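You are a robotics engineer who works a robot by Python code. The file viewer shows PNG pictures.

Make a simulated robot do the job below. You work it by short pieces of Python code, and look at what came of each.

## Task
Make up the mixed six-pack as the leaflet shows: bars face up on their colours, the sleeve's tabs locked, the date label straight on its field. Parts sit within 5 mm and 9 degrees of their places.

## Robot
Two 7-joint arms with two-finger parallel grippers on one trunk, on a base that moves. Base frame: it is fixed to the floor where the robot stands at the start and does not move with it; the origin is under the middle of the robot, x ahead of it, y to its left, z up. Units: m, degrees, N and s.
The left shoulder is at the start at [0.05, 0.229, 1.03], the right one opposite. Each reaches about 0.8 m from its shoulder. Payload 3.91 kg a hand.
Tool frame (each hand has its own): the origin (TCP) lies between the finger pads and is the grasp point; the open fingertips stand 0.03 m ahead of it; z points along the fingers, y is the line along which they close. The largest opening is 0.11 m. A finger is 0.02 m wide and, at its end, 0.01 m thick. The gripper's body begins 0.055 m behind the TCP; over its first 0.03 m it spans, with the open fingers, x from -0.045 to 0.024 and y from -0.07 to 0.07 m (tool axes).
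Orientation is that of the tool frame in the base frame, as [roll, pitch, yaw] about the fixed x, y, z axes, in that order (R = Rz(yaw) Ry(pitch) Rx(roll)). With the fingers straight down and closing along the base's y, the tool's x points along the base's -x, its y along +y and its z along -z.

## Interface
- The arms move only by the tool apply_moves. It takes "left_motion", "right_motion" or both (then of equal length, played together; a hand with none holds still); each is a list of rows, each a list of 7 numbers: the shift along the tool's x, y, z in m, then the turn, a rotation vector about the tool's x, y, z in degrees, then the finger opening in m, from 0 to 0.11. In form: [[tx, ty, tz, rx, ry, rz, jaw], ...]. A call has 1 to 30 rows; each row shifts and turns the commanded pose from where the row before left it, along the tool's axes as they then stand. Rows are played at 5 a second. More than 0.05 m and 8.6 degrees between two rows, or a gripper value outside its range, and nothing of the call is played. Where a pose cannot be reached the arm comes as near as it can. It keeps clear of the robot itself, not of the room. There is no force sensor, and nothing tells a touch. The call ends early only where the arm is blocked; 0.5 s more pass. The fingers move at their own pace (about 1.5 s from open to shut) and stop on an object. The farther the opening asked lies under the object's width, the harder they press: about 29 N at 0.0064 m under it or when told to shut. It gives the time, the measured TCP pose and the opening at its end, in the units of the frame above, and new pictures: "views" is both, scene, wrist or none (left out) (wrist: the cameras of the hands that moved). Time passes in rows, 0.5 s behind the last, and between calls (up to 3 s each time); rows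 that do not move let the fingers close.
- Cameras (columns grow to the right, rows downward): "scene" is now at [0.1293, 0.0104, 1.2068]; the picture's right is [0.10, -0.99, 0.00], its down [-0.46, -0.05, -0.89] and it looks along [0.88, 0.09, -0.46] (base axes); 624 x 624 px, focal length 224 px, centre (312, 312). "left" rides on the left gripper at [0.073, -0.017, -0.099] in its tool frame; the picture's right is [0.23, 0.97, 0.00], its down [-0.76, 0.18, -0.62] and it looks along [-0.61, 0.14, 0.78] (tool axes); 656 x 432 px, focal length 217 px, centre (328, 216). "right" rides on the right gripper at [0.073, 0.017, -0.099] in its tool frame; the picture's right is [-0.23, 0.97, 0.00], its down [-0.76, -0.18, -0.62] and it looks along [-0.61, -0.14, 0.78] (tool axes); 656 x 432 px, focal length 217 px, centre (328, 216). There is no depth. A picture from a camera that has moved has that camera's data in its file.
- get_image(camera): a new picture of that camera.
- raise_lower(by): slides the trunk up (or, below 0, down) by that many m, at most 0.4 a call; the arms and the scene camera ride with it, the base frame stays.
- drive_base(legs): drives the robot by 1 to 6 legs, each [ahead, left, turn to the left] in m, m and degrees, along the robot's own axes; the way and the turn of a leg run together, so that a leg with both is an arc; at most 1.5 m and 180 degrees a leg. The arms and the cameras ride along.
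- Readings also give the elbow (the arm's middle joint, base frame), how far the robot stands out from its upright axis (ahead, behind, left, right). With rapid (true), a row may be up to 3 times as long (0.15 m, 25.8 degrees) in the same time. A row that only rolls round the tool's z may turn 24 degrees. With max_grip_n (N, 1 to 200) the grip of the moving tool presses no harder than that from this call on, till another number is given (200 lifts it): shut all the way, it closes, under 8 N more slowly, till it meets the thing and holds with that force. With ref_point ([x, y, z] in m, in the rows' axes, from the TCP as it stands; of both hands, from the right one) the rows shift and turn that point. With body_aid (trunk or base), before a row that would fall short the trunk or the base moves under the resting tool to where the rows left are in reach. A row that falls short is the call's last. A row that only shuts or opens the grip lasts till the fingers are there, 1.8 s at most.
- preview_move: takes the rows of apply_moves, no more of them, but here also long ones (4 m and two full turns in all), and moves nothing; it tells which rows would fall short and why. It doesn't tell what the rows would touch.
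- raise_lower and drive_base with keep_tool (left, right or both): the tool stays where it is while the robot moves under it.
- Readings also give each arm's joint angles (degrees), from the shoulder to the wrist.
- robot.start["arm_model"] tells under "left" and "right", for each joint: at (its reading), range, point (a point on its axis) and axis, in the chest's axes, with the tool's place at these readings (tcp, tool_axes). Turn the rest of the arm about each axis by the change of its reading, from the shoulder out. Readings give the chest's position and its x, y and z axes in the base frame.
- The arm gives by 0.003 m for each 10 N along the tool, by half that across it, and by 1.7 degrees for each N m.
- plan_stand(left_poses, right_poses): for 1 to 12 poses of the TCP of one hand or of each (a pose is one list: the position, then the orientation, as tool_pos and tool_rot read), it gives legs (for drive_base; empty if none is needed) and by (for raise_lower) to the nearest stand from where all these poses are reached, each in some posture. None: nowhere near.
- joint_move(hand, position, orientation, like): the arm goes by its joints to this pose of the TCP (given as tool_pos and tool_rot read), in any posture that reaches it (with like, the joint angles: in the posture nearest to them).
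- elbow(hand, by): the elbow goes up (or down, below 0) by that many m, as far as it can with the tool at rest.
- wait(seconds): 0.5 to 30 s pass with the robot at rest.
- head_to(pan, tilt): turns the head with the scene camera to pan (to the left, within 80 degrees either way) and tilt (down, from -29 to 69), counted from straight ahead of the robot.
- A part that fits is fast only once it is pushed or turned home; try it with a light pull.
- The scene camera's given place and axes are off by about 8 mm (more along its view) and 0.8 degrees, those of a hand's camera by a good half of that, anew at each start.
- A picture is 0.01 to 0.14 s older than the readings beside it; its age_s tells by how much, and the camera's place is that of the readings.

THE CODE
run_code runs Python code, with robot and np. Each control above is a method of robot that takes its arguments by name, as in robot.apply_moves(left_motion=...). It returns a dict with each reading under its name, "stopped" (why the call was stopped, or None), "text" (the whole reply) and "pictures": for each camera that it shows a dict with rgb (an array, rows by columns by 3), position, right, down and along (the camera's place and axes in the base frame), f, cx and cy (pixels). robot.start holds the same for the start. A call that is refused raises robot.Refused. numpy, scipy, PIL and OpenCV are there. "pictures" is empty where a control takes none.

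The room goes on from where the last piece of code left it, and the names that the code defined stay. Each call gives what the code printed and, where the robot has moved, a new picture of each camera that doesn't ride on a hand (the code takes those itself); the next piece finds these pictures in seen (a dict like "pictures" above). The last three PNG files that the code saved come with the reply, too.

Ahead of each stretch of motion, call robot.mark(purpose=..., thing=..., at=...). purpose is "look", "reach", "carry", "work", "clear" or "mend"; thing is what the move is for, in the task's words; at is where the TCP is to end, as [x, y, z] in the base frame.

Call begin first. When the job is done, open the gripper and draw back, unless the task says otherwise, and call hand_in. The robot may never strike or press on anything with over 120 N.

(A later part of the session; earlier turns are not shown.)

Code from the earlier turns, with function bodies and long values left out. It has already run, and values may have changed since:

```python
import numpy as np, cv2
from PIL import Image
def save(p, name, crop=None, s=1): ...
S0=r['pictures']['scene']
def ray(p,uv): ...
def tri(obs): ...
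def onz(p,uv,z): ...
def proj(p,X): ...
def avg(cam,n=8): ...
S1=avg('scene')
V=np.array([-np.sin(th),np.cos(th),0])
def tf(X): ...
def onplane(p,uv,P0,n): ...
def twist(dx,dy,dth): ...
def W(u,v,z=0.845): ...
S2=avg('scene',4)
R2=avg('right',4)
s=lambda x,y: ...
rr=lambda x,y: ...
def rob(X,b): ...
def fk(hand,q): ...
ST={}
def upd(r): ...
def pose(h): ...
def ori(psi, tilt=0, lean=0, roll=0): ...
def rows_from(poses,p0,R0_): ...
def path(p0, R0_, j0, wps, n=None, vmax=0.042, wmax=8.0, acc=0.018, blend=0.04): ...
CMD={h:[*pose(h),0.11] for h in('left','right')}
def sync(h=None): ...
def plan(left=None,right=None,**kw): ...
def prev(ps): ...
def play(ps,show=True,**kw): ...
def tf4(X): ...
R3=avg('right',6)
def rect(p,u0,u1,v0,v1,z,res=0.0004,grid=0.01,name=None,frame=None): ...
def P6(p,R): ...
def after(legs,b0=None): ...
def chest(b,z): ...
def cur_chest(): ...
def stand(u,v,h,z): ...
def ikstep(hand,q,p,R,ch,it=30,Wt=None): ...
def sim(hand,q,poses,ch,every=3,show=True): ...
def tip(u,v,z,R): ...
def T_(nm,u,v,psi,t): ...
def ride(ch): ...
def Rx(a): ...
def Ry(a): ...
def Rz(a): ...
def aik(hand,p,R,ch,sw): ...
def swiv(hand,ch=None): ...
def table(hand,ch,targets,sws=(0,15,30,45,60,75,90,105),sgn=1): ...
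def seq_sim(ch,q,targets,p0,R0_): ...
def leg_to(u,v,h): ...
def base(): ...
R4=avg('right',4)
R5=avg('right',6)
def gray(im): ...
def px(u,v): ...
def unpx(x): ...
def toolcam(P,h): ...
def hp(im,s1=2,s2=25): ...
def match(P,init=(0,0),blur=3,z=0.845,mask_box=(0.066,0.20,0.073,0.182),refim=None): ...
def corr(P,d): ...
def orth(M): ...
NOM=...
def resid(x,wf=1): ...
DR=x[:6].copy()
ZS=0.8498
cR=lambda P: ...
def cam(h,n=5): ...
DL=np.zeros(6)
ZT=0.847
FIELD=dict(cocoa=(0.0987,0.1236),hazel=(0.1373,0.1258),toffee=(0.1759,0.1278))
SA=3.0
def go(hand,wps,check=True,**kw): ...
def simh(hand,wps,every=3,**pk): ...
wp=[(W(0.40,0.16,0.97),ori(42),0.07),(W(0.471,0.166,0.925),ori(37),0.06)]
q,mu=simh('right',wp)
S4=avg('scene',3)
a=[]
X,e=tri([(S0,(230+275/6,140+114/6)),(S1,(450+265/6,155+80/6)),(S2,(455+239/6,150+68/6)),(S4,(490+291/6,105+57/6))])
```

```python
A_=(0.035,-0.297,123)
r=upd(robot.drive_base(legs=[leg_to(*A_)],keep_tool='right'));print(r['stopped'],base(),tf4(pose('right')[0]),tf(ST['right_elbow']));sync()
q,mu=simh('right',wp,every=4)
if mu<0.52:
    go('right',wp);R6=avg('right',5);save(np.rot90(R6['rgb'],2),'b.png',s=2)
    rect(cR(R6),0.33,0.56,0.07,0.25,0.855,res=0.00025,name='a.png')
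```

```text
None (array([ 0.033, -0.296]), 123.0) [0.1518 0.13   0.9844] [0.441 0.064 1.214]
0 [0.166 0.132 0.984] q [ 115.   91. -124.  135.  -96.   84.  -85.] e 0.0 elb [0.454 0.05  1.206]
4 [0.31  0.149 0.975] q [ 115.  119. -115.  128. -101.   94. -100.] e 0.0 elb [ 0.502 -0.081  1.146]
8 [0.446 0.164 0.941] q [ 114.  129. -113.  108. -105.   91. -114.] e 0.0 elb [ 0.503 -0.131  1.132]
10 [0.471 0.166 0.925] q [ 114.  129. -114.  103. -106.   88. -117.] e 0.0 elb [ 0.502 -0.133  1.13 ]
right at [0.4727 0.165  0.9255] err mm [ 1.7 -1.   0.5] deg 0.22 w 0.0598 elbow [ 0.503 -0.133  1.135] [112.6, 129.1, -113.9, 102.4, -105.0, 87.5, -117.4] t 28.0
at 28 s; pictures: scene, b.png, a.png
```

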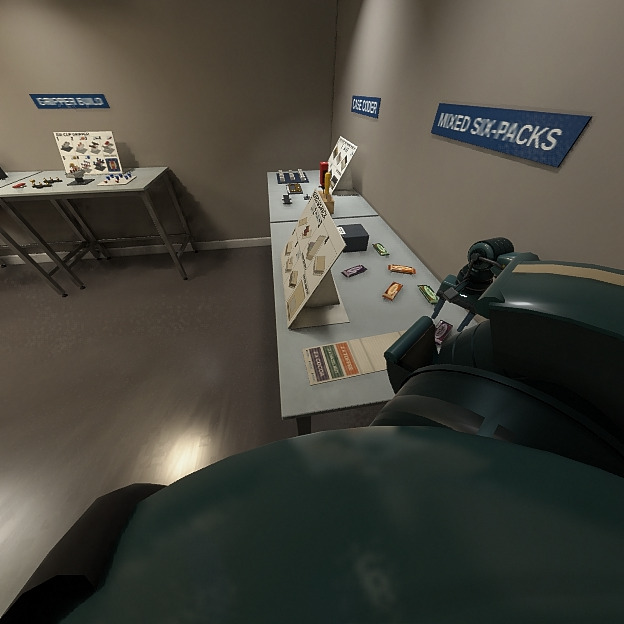

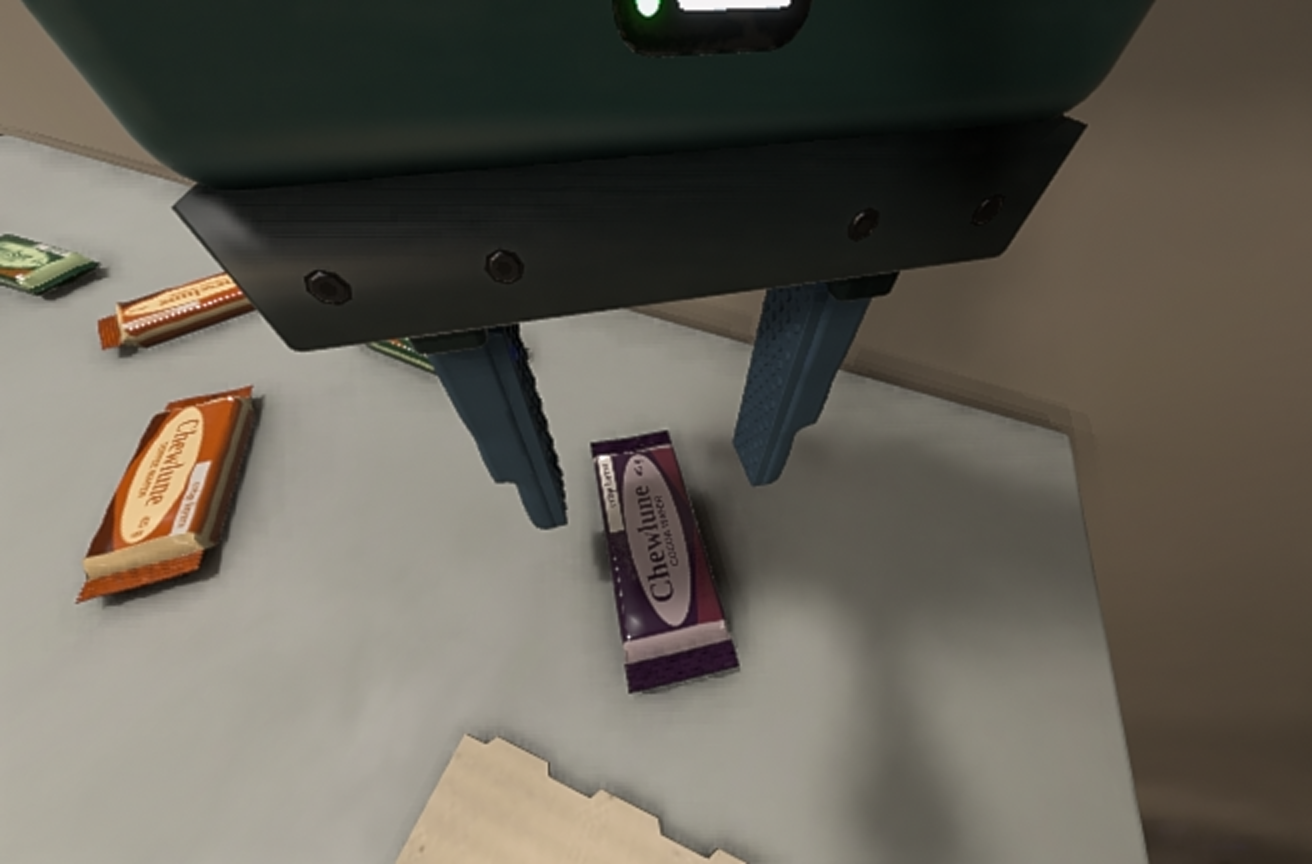

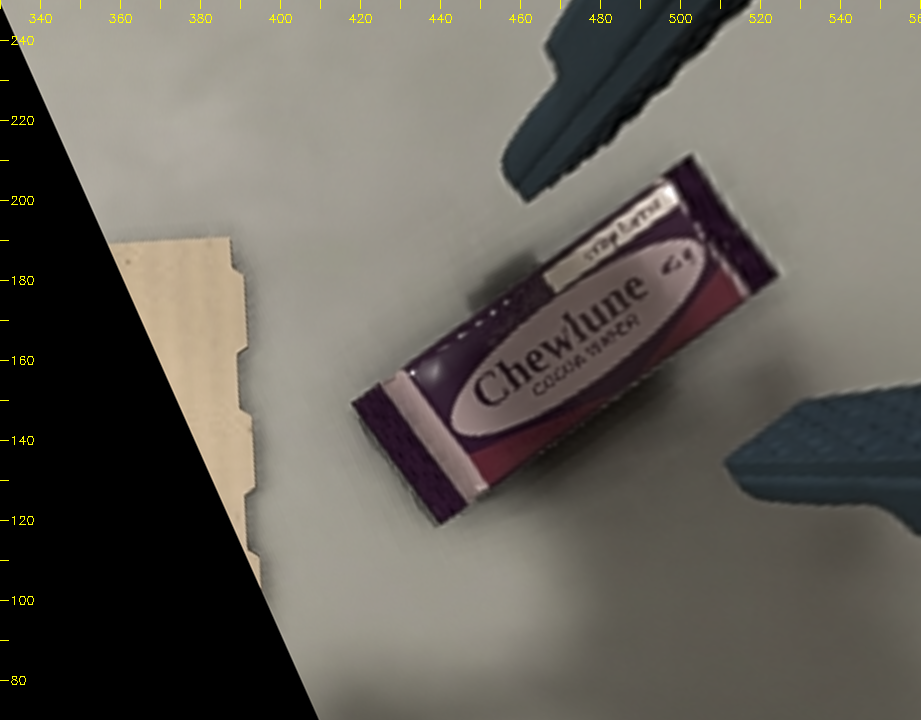

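```python
def frompx(P,box_,res_,z,xy): return proj(P,W(box_[0]+xy[0]*res_,box_[3]-xy[1]*res_,z))
for c6,c5,c3 in(((352,403),(59,292),(530-467,302)),((440,526),(130,396),(603-467,398)),((780,273),(410,190),(877-467,189)),((692,153),(338,97),(808-467,97))):
    X,e=tri([(cR(R6),frompx(cR(R6),(0.33,0,0,0.25),0.00025,0.855,c6)),(cR(R5),frompx(cR(R5),(0.40,0,0,0.24),0.0003,0.856,c5)),(cR(R3),frompx(cR(R3),(0.40,0,0,0.24),0.0003,0.856,c3))]);print(tf4(X),e)
X,e=tri([(cR(R6),rr(467,735)),(cR(R3),rr(629,394)),(cR(R4),rr(1243,466))]);print('flap corner',tf4(X),e)
def hold(h,j,n=1,**kw):
    p,R,_=CMD[h];return play({h:[(p,R,j)]*n},**kw)
sync('right')
g=W(0.4715,0.1653,ZT+0.033)
go('right',[(g,ori(36.5),0.055)],vmax=0.025)
hold('right',0.0,max_grip_n=8)
R7=avg('right',4);G7=pose('right')
save(np.rot90(R7['rgb'],2),'b.png',s=2)
```

```text
[0.4182 0.1503 0.856 ] [0.0012 0.0022 0.0012]
[0.4394 0.12   0.8568] [0.0013 0.0015 0.0006]
[0.5234 0.1825 0.8561] [0.0014 0.0006 0.0008]
[0.503  0.2115 0.8552] [0.0002 0.0001 0.0001]
flap corner [0.3871 0.1925 0.8505] [0.0008 0.0004 0.0011]
right at [0.4689 0.1693 0.8806] err mm [-2.6  4.   0.6] deg 0.33 w 0.0555 elbow [ 0.5   -0.128  1.127] [114.2, 128.1, -122.2, 99.6, -107.0, 80.1, -116.5] t 29.0
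right at [0.4691 0.1689 0.8807] err mm [-2.4  3.6  0.7] deg 0.33 w 0.0367 elbow [ 0.5   -0.128  1.128] [114.1, 128.2, -122.1, 99.6, -107.0, 80.1, -116.5] t 30.8
at 31 s; pictures: scene, b.png
```

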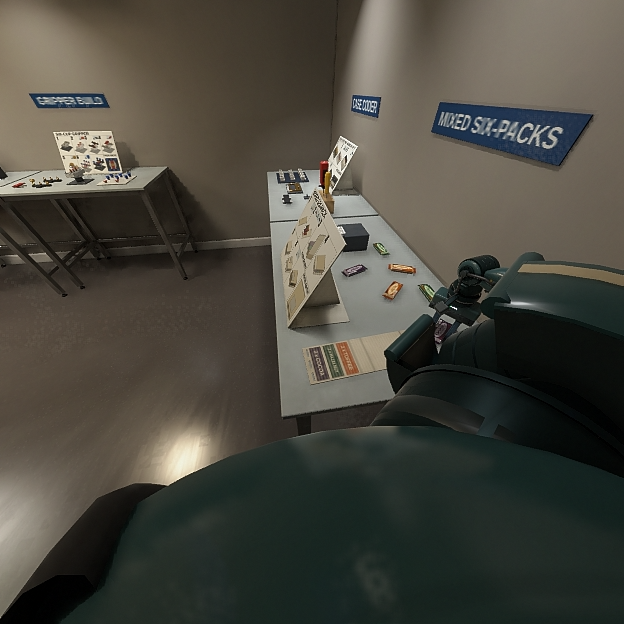

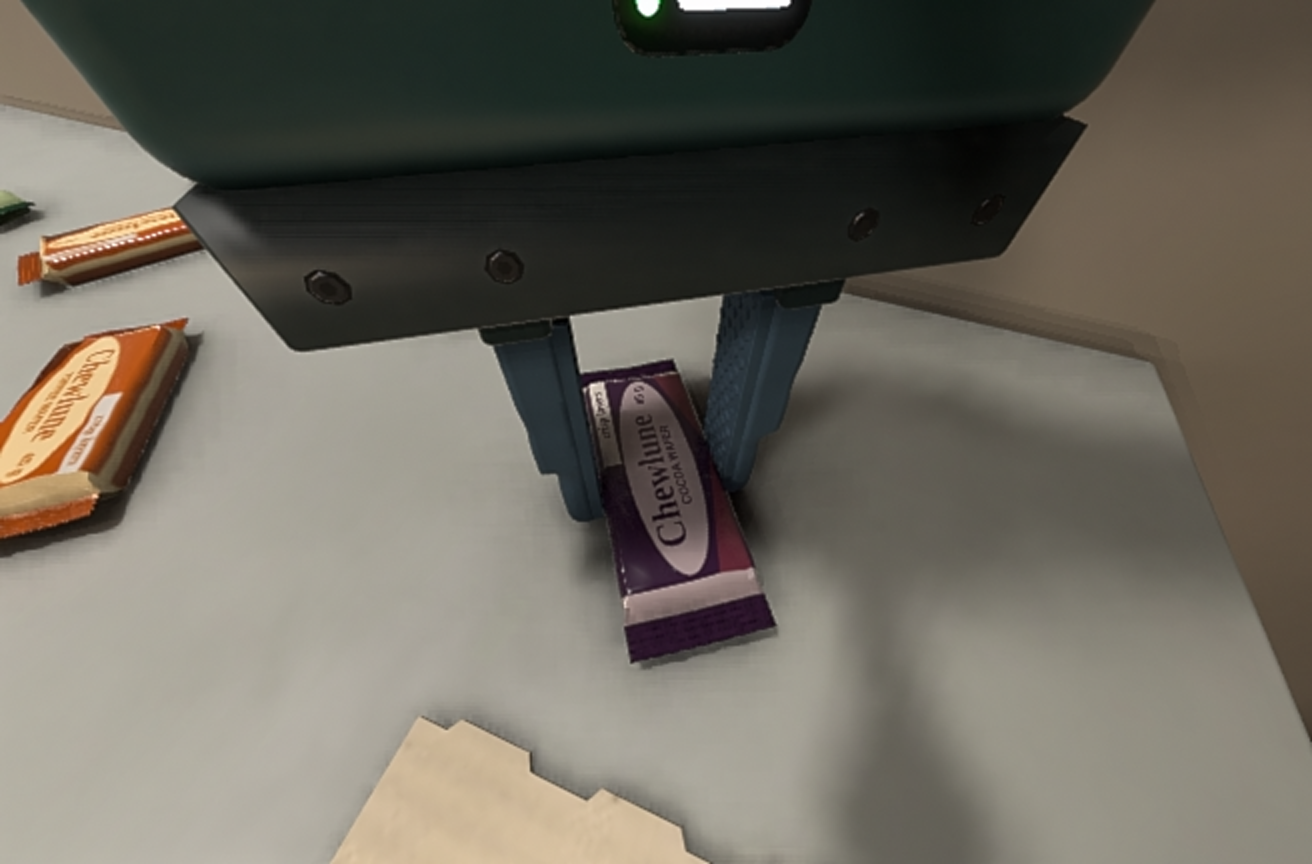

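```python
def tcp_from(P,h='right'):
    M=np.c_[NOM[h]['right'],NOM[h]['down'],NOM[h]['along']];R=orth(np.c_[P['right'],P['down'],P['along']])@M.T
    return P['position']-R@NOM[h]['position'],R
for P in(R5,R6,R7): print(tf4(tcp_from(P)[0]),P['age_s'])
print(ST['chest position'],ST['robot x, y, heading'],ST['chest axes'])
o,Rc=cur_chest();t,Rr,_,_=fk('right',ST['right_joint angles']);print('fk',tf4(o+Rc@t))
for i in range(3):
    P=robot.get_image(camera='right')['pictures']['right'];print(tf4(tcp_from(P)[0]))
Image.fromarray(np.hstack([rect(cR(P),0.36,0.54,0.09,0.23,0.856,res=0.00025) for P in(R6,R7)])).save('a.png')
Image.fromarray(np.hstack([rect(cR(P),0.35,0.41,0.11,0.21,ZS,res=0.00015) for P in(R6,R7,R3)])).save('b.png')
```

```text
[0.1511 0.1321 0.9833] 0.114
[0.4715 0.1643 0.9267] 0.1
[0.4701 0.1678 0.881 ] 0.09
[0.6485, -0.4139, 1.2085] [0.645, -0.4117, 134.8] [[-0.7038, 0.7104, 0.0], [-0.7104, -0.7038, 0.0], [0.0, 0.0, 1.0]]
fk [0.4694 0.1674 0.8798]
[0.4701 0.1678 0.881 ]
[0.4701 0.1678 0.881 ]
[0.4701 0.1678 0.881 ]
at 31 s; pictures: a.png, b.png
```

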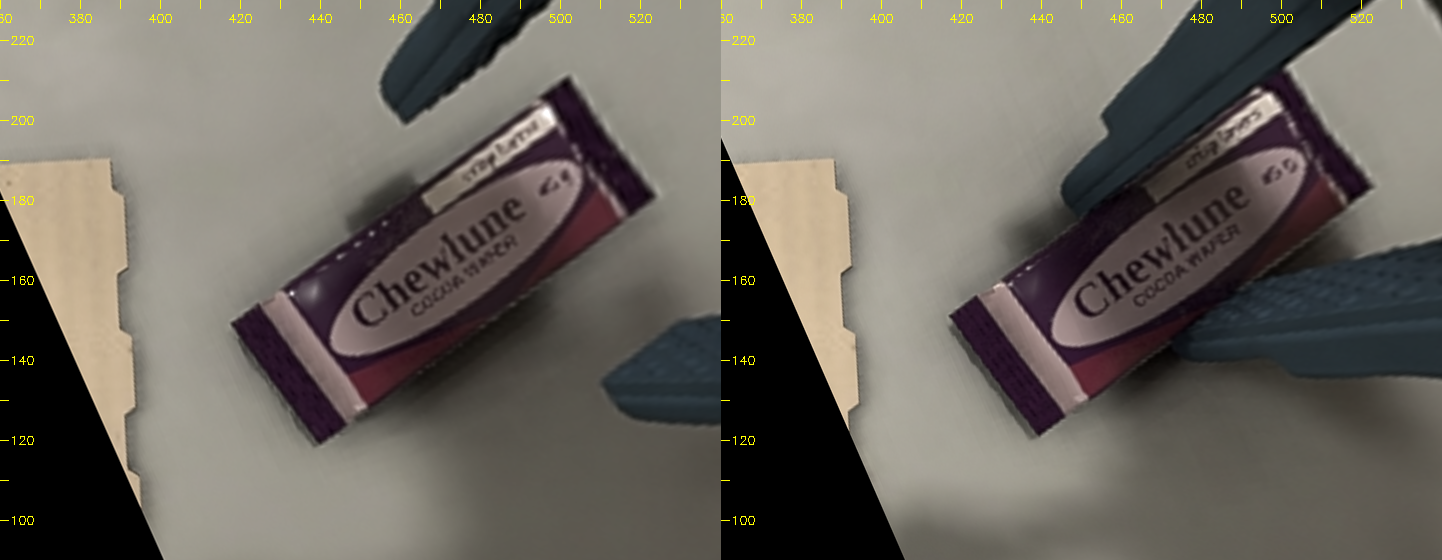

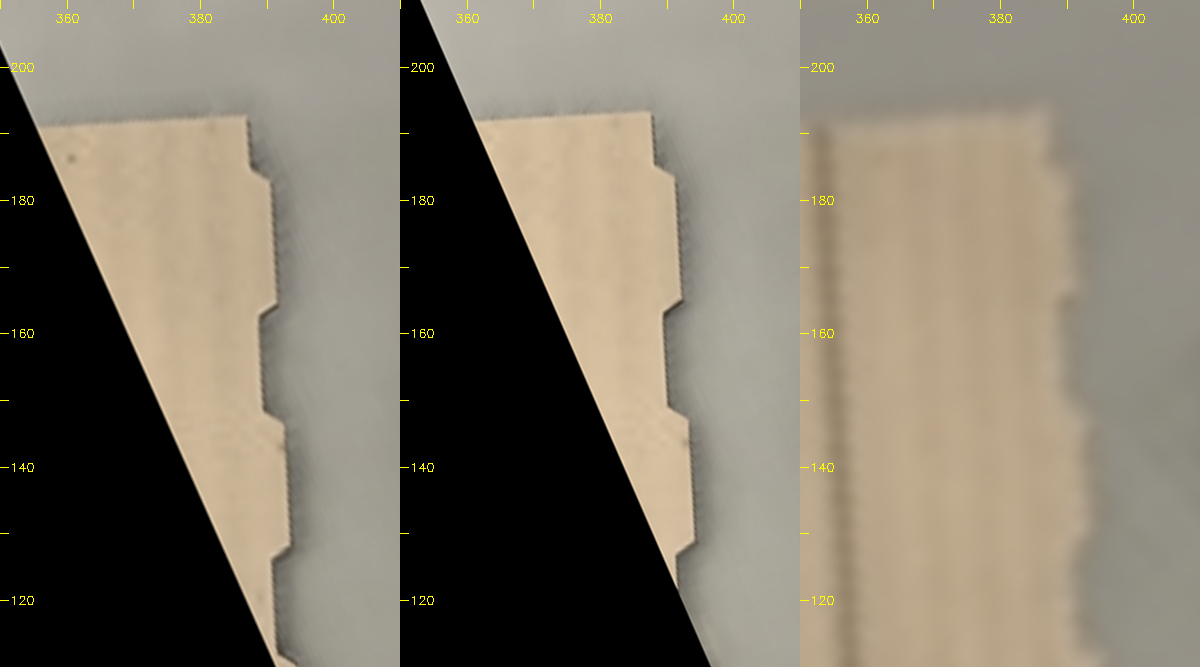

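```python
LAST={}
def look(h,n=4):
    P=avg(h,n);LAST[h]=P;p,R=tcp_from(P,h);CMD[h][0],CMD[h][1]=p,R
    return corr(P,DR if h=='right' else DL)
def mark(pu,th_,at): robot.mark(purpose=pu,thing=th_,at=list(map(float,at)))
def outline(im,box_,res_,c,ang,L=0.105,Wd=0.037,col=(0,255,255)):
    a=np.radians(ang);d=np.array([np.cos(a),np.sin(a)]);n=np.array([-d[1],d[0]])
    pts=[np.array(c)+sx*L/2*d+sy*Wd/2*n for sx,sy in((1,1),(1,-1),(-1,-1),(-1,1))]
    pp=np.array([[(p[0]-box_[0])/res_,(box_[3]-p[1])/res_] for p in pts])
    cv2.polylines(im,[np.round(pp*16).astype(np.int32)],True,col,1,cv2.LINE_AA,4);return im
SB=(0.05,0.22,0.055,0.195)
def sleeveview(P,z,res_=0.00025,fields=False):
    im=rect(P,*SB,z,res=res_)
    for c in FIELD.values(): outline(im,SB,res_,c,90+SA,*((0.1008,0.032) if fields else (0.105,0.037)))
    return im
CMD['right'][:2]=tcp_from(R7)
f=FIELD['cocoa'];mark('carry','cocoa bar',W(*f,0.884))
wp=[(W(0.465,0.166,0.935),ori(40),0),(W(f[0]+0.01,f[1],0.935),ori(90),0),(W(*f,0.897),ori(93),0)]
go('right',wp)
P=look('right');print(tf4(CMD['right'][0]))
Image.fromarray(np.hstack([sleeveview(P,ZS,fields=True),sleeveview(P,CMD['right'][0][2]-0.025)])).save('a.png')
```

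```text
right at [0.0969 0.1238 0.8958] err mm [-1.8  0.2 -1.2] deg 0.22 w 0.0367 elbow [0.366 0.129 1.214] [96.9, 68.5, -125.9, 128.1, -107.2, 65.3, -87.7] t 33.8
[0.0963 0.1238 0.8945]
at 34 s; pictures: scene, a.png
```

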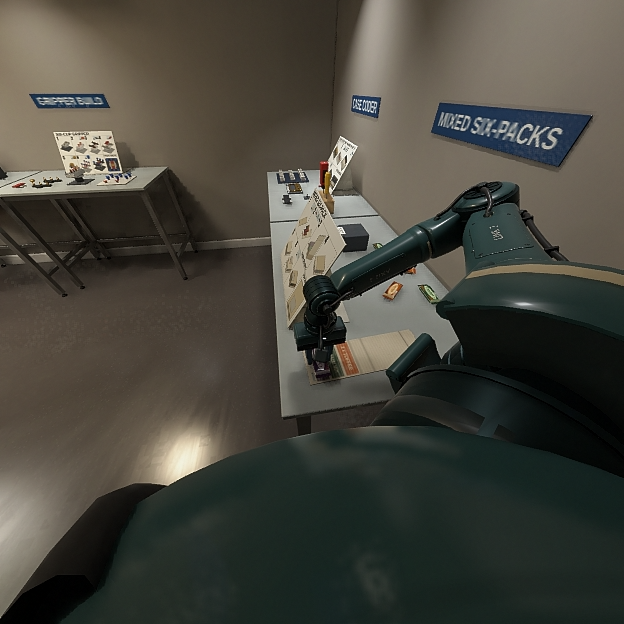

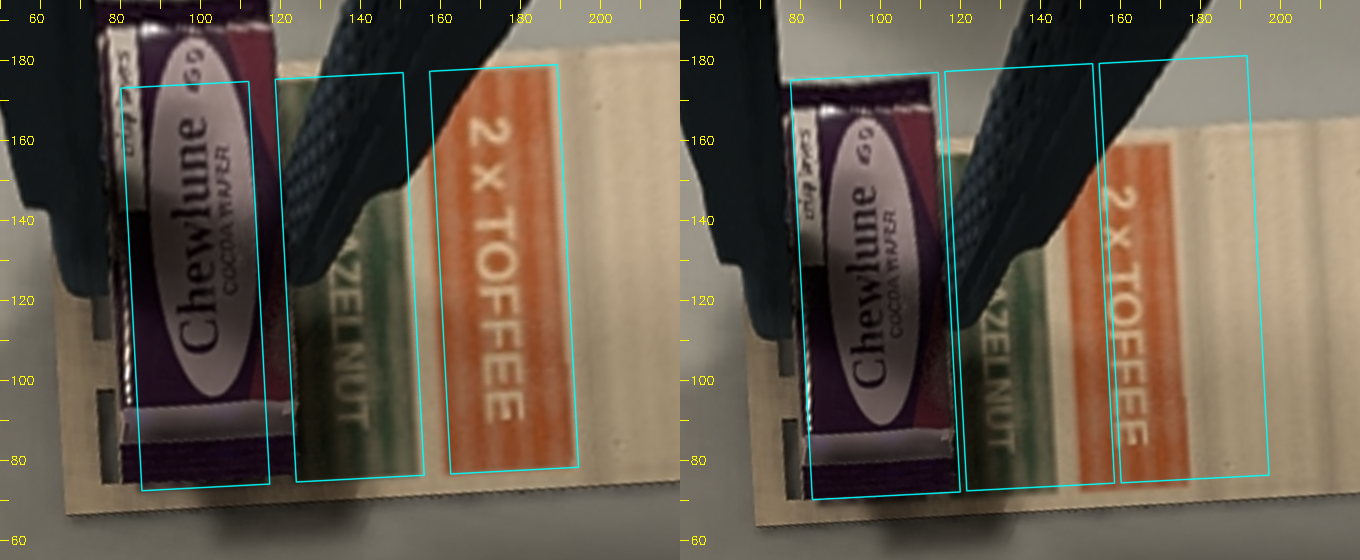

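```python
FIELD=dict(cocoa=(0.0985,0.1231),hazel=(0.1371,0.1252),toffee=(0.1757,0.1272))
go('right',[(W(0.0980,0.1238,0.8835),ori(93),0)],vmax=0.01)
P=look('right');print(tf4(CMD['right'][0]))
Image.fromarray(np.hstack([sleeveview(P,ZS,fields=True),sleeveview(P,0.8585)])).save('a.png')
Image.fromarray(np.hstack([rect(cR(P),0.34,0.49,0.29,0.44,0.856,res=0.0003) for P in(R6,R4,R2)])).save('b.png')
```

```text
right at [0.1003 0.1219 0.8843] err mm [ 2.3 -1.9  0.8] deg 0.33 w 0.0367 elbow [0.37  0.128 1.205] [91.9, 69.4, -122.5, 127.5, -109.4, 65.4, -88.1] t 34.6
[0.1001 0.1216 0.8855]
at 35 s; pictures: scene, a.png, b.png
```

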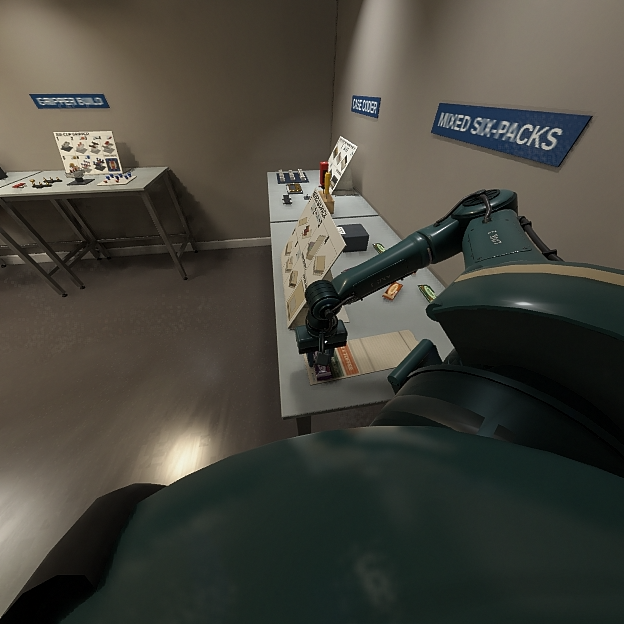

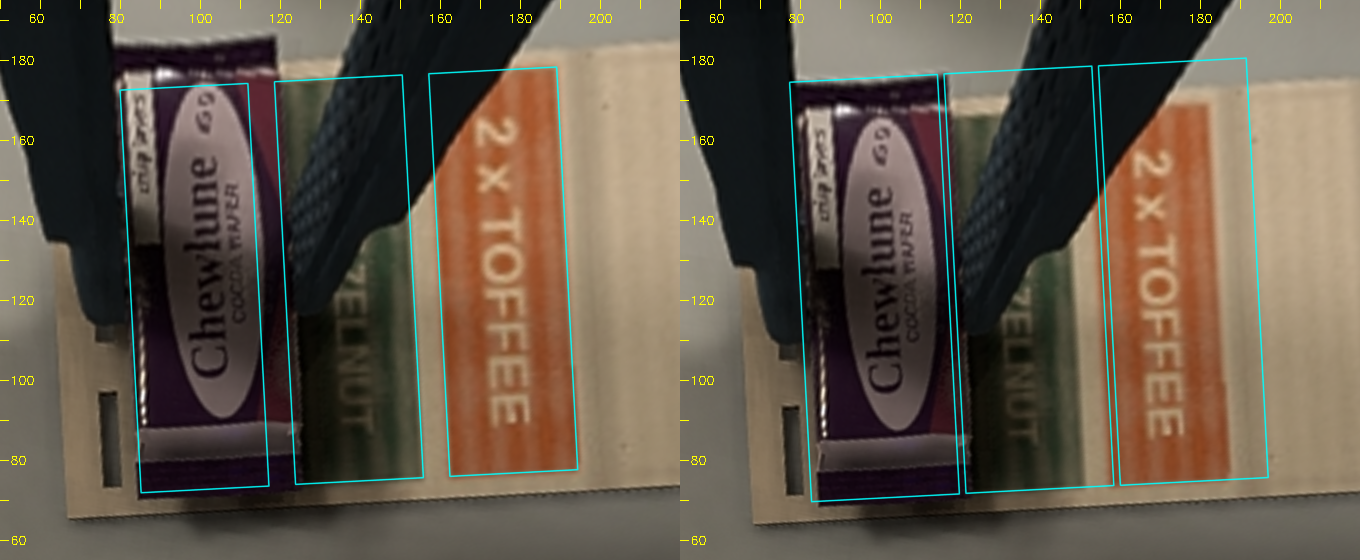

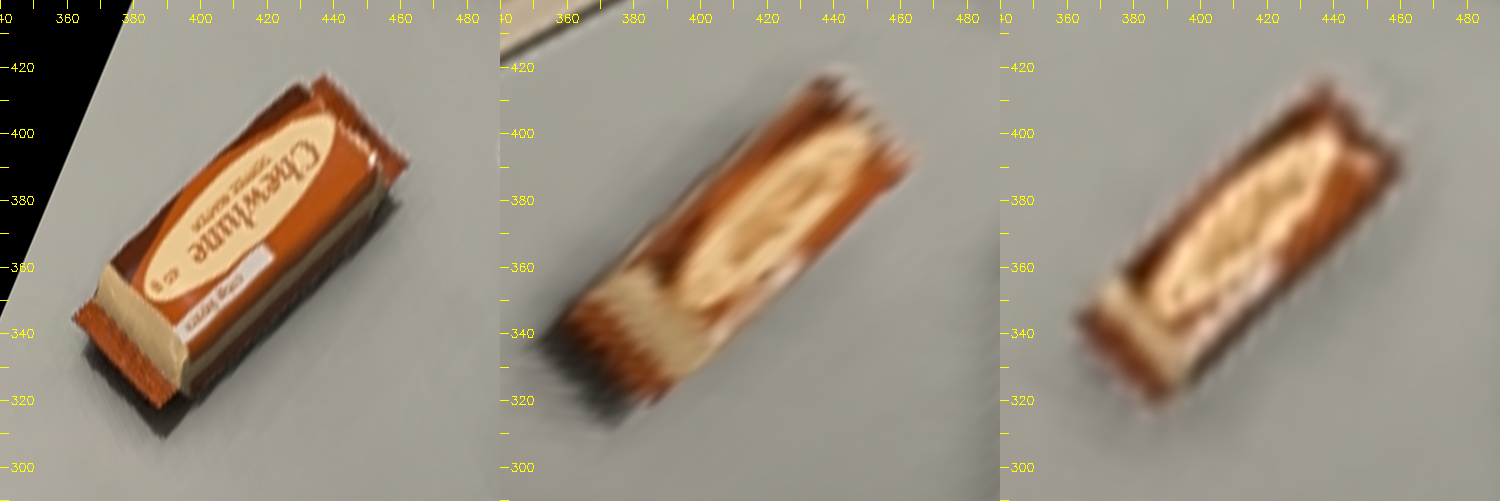

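```python
go('right',[(W(0.0978,0.1238,0.8838),ori(93),0)],vmax=0.01)
P=look('right');print(tf4(CMD['right'][0]))
Image.fromarray(np.hstack([sleeveview(P,ZS,fields=True),sleeveview(P,0.8585)])).save('a.png')
```

```text
right at [0.0976 0.1254 0.8831] err mm [-0.2  1.6 -0.7] deg 0.64 w 0.0367 elbow [0.37  0.131 1.205] [91.8, 68.5, -122.3, 126.6, -108.8, 65.6, -87.6] t 35.1
[0.0978 0.1249 0.8838]
at 35 s; pictures: scene, a.png
```

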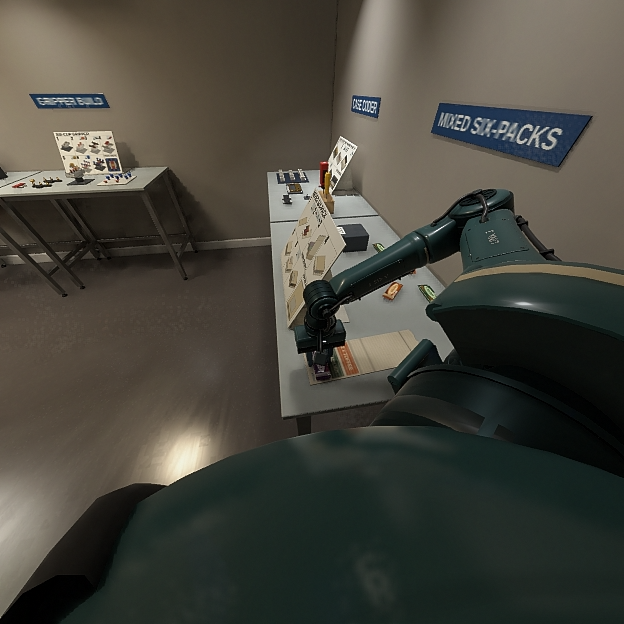

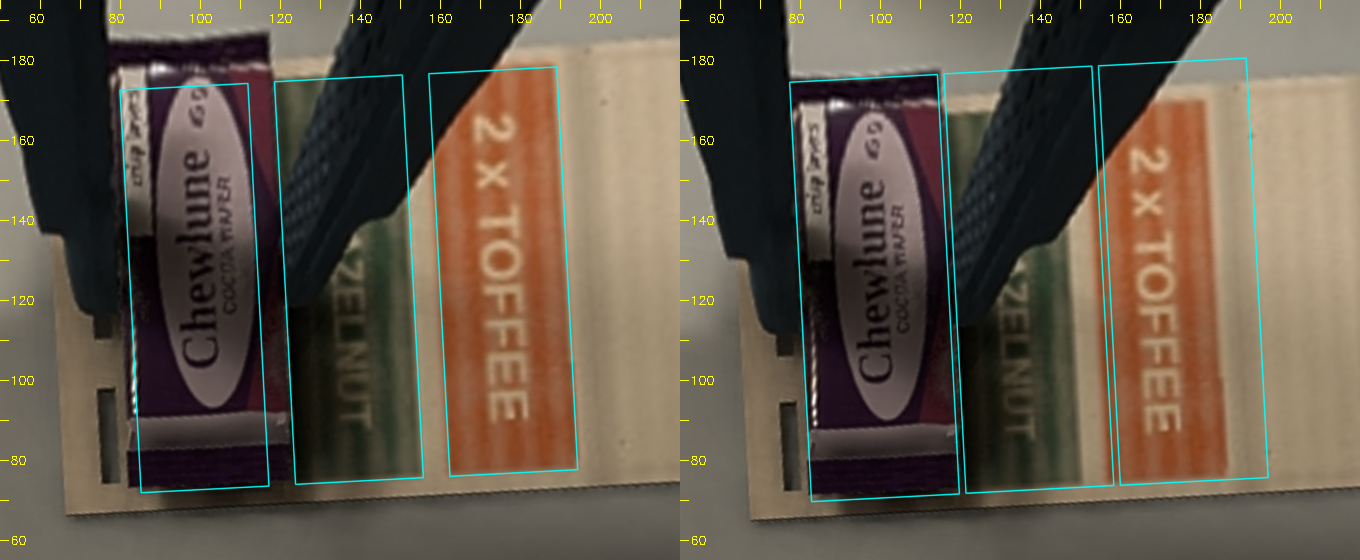

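```python
p=CMD['right'][0];mark('clear','cocoa bar',p+[0,0,0.05])
hold('right',0.05,show=False)
T1=(0.4124,0.368);mark('reach','toffee bar',W(*T1,0.88))
wp=[(p+[0,0,0.065],ori(93),0.058),(W(0.31,0.16,0.96),ori(68),0.058),(W(T1[0]-0.003,T1[1]-0.008,0.945),ori(46),0.058),(W(*T1,0.908),ori(44.3),0.058)]
q,mu=simh('right',wp,every=5)
go('right',wp)
P=look('right');R8=LAST['right'];print(tf4(CMD['right'][0]))
bx=(0.33,0.60,0.26,0.45);im=rect(P,*bx,0.856,res=0.00025);outline(im,bx,0.00025,T1,44.3);Image.fromarray(im).save('a.png')
save(np.rot90(P['rgb'],2),'b.png',s=2)
```

```text
0 [0.098 0.125 0.899] q [  94.   69. -122.  128. -107.   68.  -88.] e 0.0 elb [0.372 0.129 1.21 ]
5 [0.234 0.147 0.956] q [ 104.  104. -117.  131. -101.   82. -105.] e 0.0 elb [ 0.487 -0.009  1.19 ]
10 [0.363 0.267 0.952] q [ 106.  103. -115.   97.  -95.   81. -118.] e 0.0 elb [ 0.484 -0.004  1.19 ]
15 [0.412 0.368 0.908] q [  97.   81. -125.   58.  -73.   67. -128.] e 0.0 elb [0.422 0.089 1.209]
right at [0.4137 0.369  0.9078] err mm [ 1.3  1.  -0.2] deg 0.24 w 0.058 elbow [0.419 0.089 1.207] [91.2, 80.8, -118.5, 56.2, -73.6, 67.8, -129.4] t 39.4
[0.4123 0.3685 0.9079]
at 39 s; pictures: scene, a.png, b.png
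```

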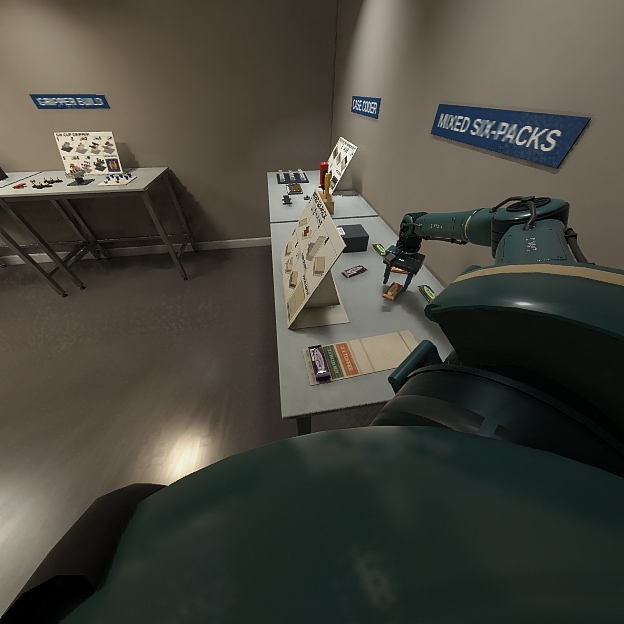

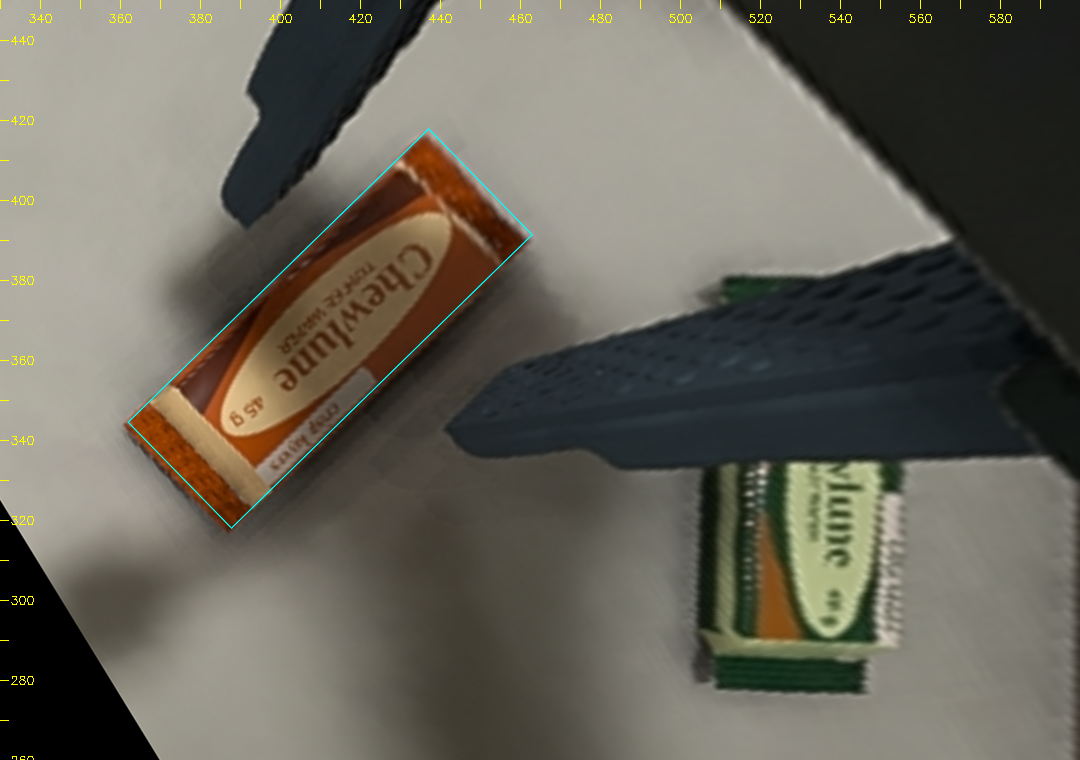

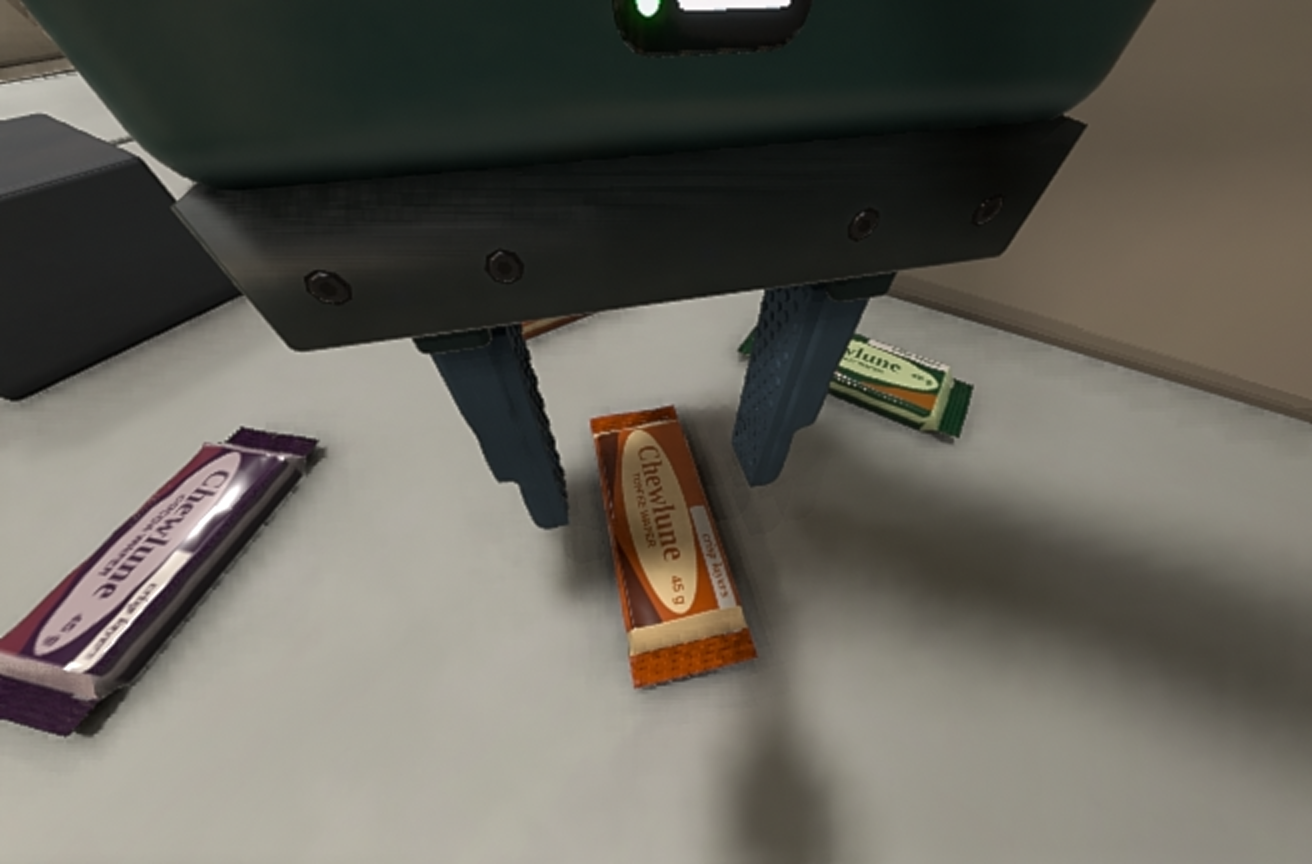

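```python
T1=(0.4115,0.3672)
go('right',[(W(*T1,0.881),ori(44.3),0.055)],vmax=0.025,show=False)
hold('right',0.0,max_grip_n=8)
P=look('right');g=tf4(CMD['right'][0]);print(g)
bx=(0.34,0.49,0.29,0.44);im=rect(P,*bx,0.856,res=0.00025);outline(im,bx,0.00025,g[:2],44.3);Image.fromarray(im).save('b.png')
if 0.034<ST['right_width']<0.039:
    f=FIELD['toffee'];mark('carry','toffee bar',W(*f,0.884))
    wp=[(W(T1[0]-0.003,T1[1]-0.008,0.94),ori(47),0),(W(0.32,0.16,0.95),ori(72),0),(W(f[0]+0.002,f[1],0.93),ori(93),0),(W(f[0]+0.0008,f[1],g[2]+0.007),ori(93),0,0.012)]
    go('right',wp,blend=0.03)
    P=look('right');print(tf4(CMD['right'][0]))
    Image.fromarray(np.hstack([sleeveview(P,ZS,fields=True),sleeveview(P,CMD['right'][0][2]-g[2]+0.856)])).save('a.png')
```

```text
right at [0.4103 0.3686 0.8802] err mm [-1.2  1.4 -0.8] deg 0.44 w 0.0365 elbow [0.411 0.095 1.201] [86.2, 78.7, -119.1, 54.6, -70.0, 63.0, -129.9] t 42.3
[0.4109 0.3685 0.8806]
right at [0.1777 0.1267 0.8858] err mm [ 1.2 -0.5 -1.8] deg 0.14 w 0.0365 elbow [0.446 0.059 1.198] [88.9, 87.3, -119.7, 130.3, -111.1, 66.9, -102.6] t 45.9
[0.1762 0.1267 0.8848]
at 46 s; pictures: scene, b.png, a.png
```

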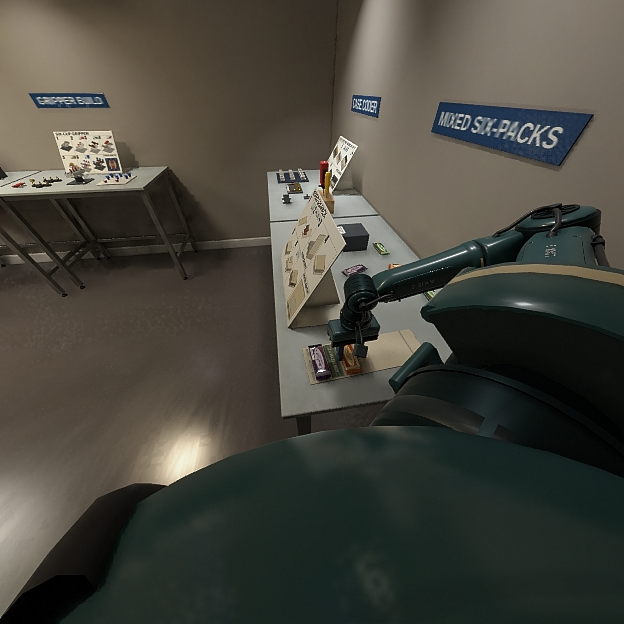

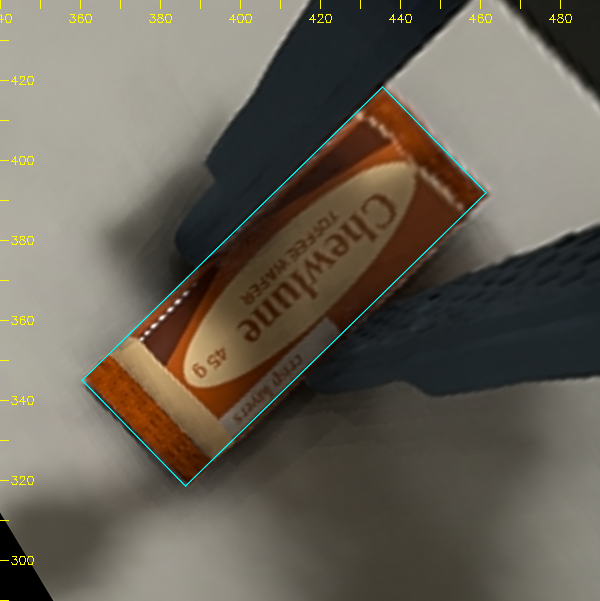

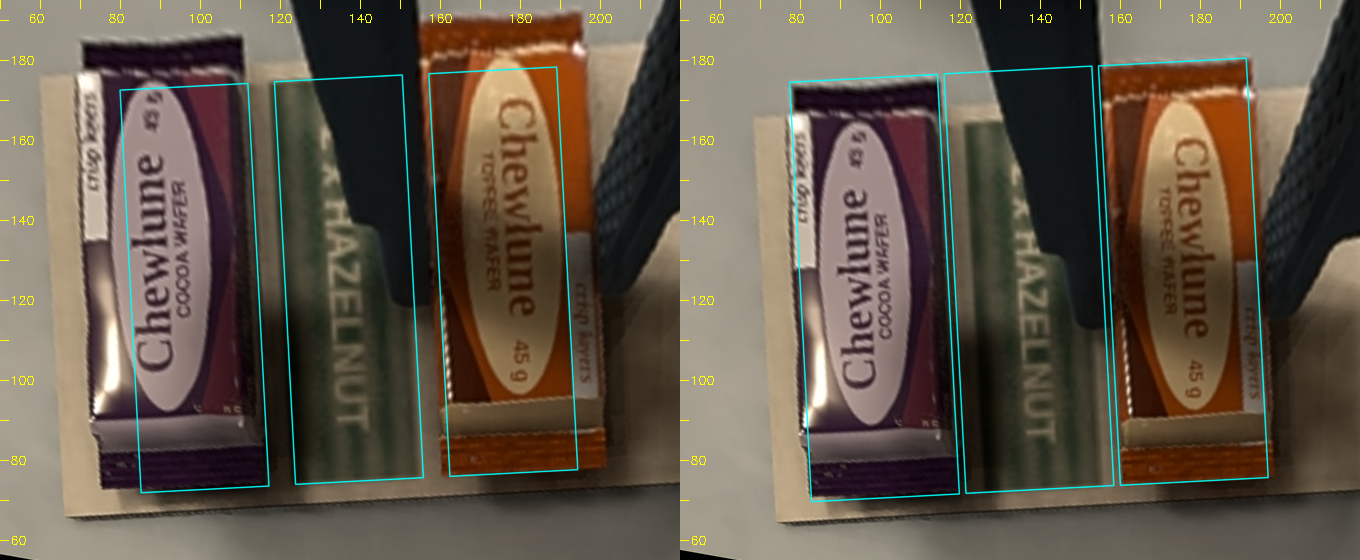

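```python
p,R,_=CMD['right'];p=p-[0,0,0.0012]
play({'right':[(p,R,0),(p,R,0.048)]},show=False)
mark('clear','toffee bar',p+[0,0,0.05])
H1=(0.5288,0.329);RH1=ori(-0.7,8)
def endgrip(c,R,zf=0.856,dep=0.0235): return W(*c,zf)-dep*R[:,2]
g=endgrip(H1,RH1);print(tf4(g));mark('reach','hazelnut bar',g)
wp=[(p+[0,0,0.06],ori(93),0.055),(W(0.34,0.17,0.96),ori(50,4),0.10),(g+[0,0,0.06]-0.004*V,ori(2,8),0.11),(g+[0,0,0.017],RH1,0.11,0.015)]
q,mu=simh('right',wp,every=5)
go('right',wp)
P=look('right');R9=LAST['right'];print(tf4(CMD['right'][0]),'aim',tf4(g))
def padmarks(im,bx,res_,p,R,w,dep,col=(255,0,255)):
    for sy in(-1,1):
        pts=np.array([tf4(p+R@[sx*0.0095,sy*w/2,dep])[:2] for sx in(-1,1)])
        pp=np.c_[(pts[:,0]-bx[0])/res_,(bx[3]-pts[:,1])/res_];cv2.polylines(im,[np.round(pp*16).astype(np.int32)],False,col,1,cv2.LINE_AA,4)
bx=(0.47,0.59,0.255,0.405);im=rect(P,*bx,0.856,res=0.00015);outline(im,bx,0.00015,H1,89.3,L=0.104);padmarks(im,bx,0.00015,*CMD['right'][:2],0.11,0.0235);Image.fromarray(im).save('a.png')
save(np.rot90(P['rgb'],2),'b.png',s=2)
```

```text
[0.5255 0.329  0.8793]
0 [0.176 0.127 0.899] q [  91.   88. -118.  132. -109.   70. -103.] e 0.0 elb [0.447 0.059 1.2  ]
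5 [0.286 0.156 0.955] q [  97.  111. -110.  129. -103.   82. -102.] e 0.0 elb [ 0.502 -0.051  1.19 ]
10 [0.435 0.249 0.949] q [ 100.  110. -109.   96. -101.   81.  -94.] e 0.0 elb [ 0.499 -0.043  1.188]
15 [0.525 0.327 0.921] q [  98.   92. -120.   57.  -86.   71.  -92.] e 0.0 elb [0.459 0.043 1.2  ]
17 [0.526 0.329 0.896] q [  94.   89. -125.   54.  -80.   66.  -92.] e 0.0 elb [0.449 0.056 1.2  ]
right at [0.5256 0.3285 0.8985] err mm [ 0.  -0.6  2.2] deg 0.32 w 0.1097 elbow [0.451 0.055 1.205] [94.1, 88.9, -124.4, 53.5, -79.3, 65.4, -92.5] t 50.6
[0.5249 0.3286 0.8996] aim [0.5255 0.329  0.8793]
at 51 s; pictures: scene, a.png, b.png
```

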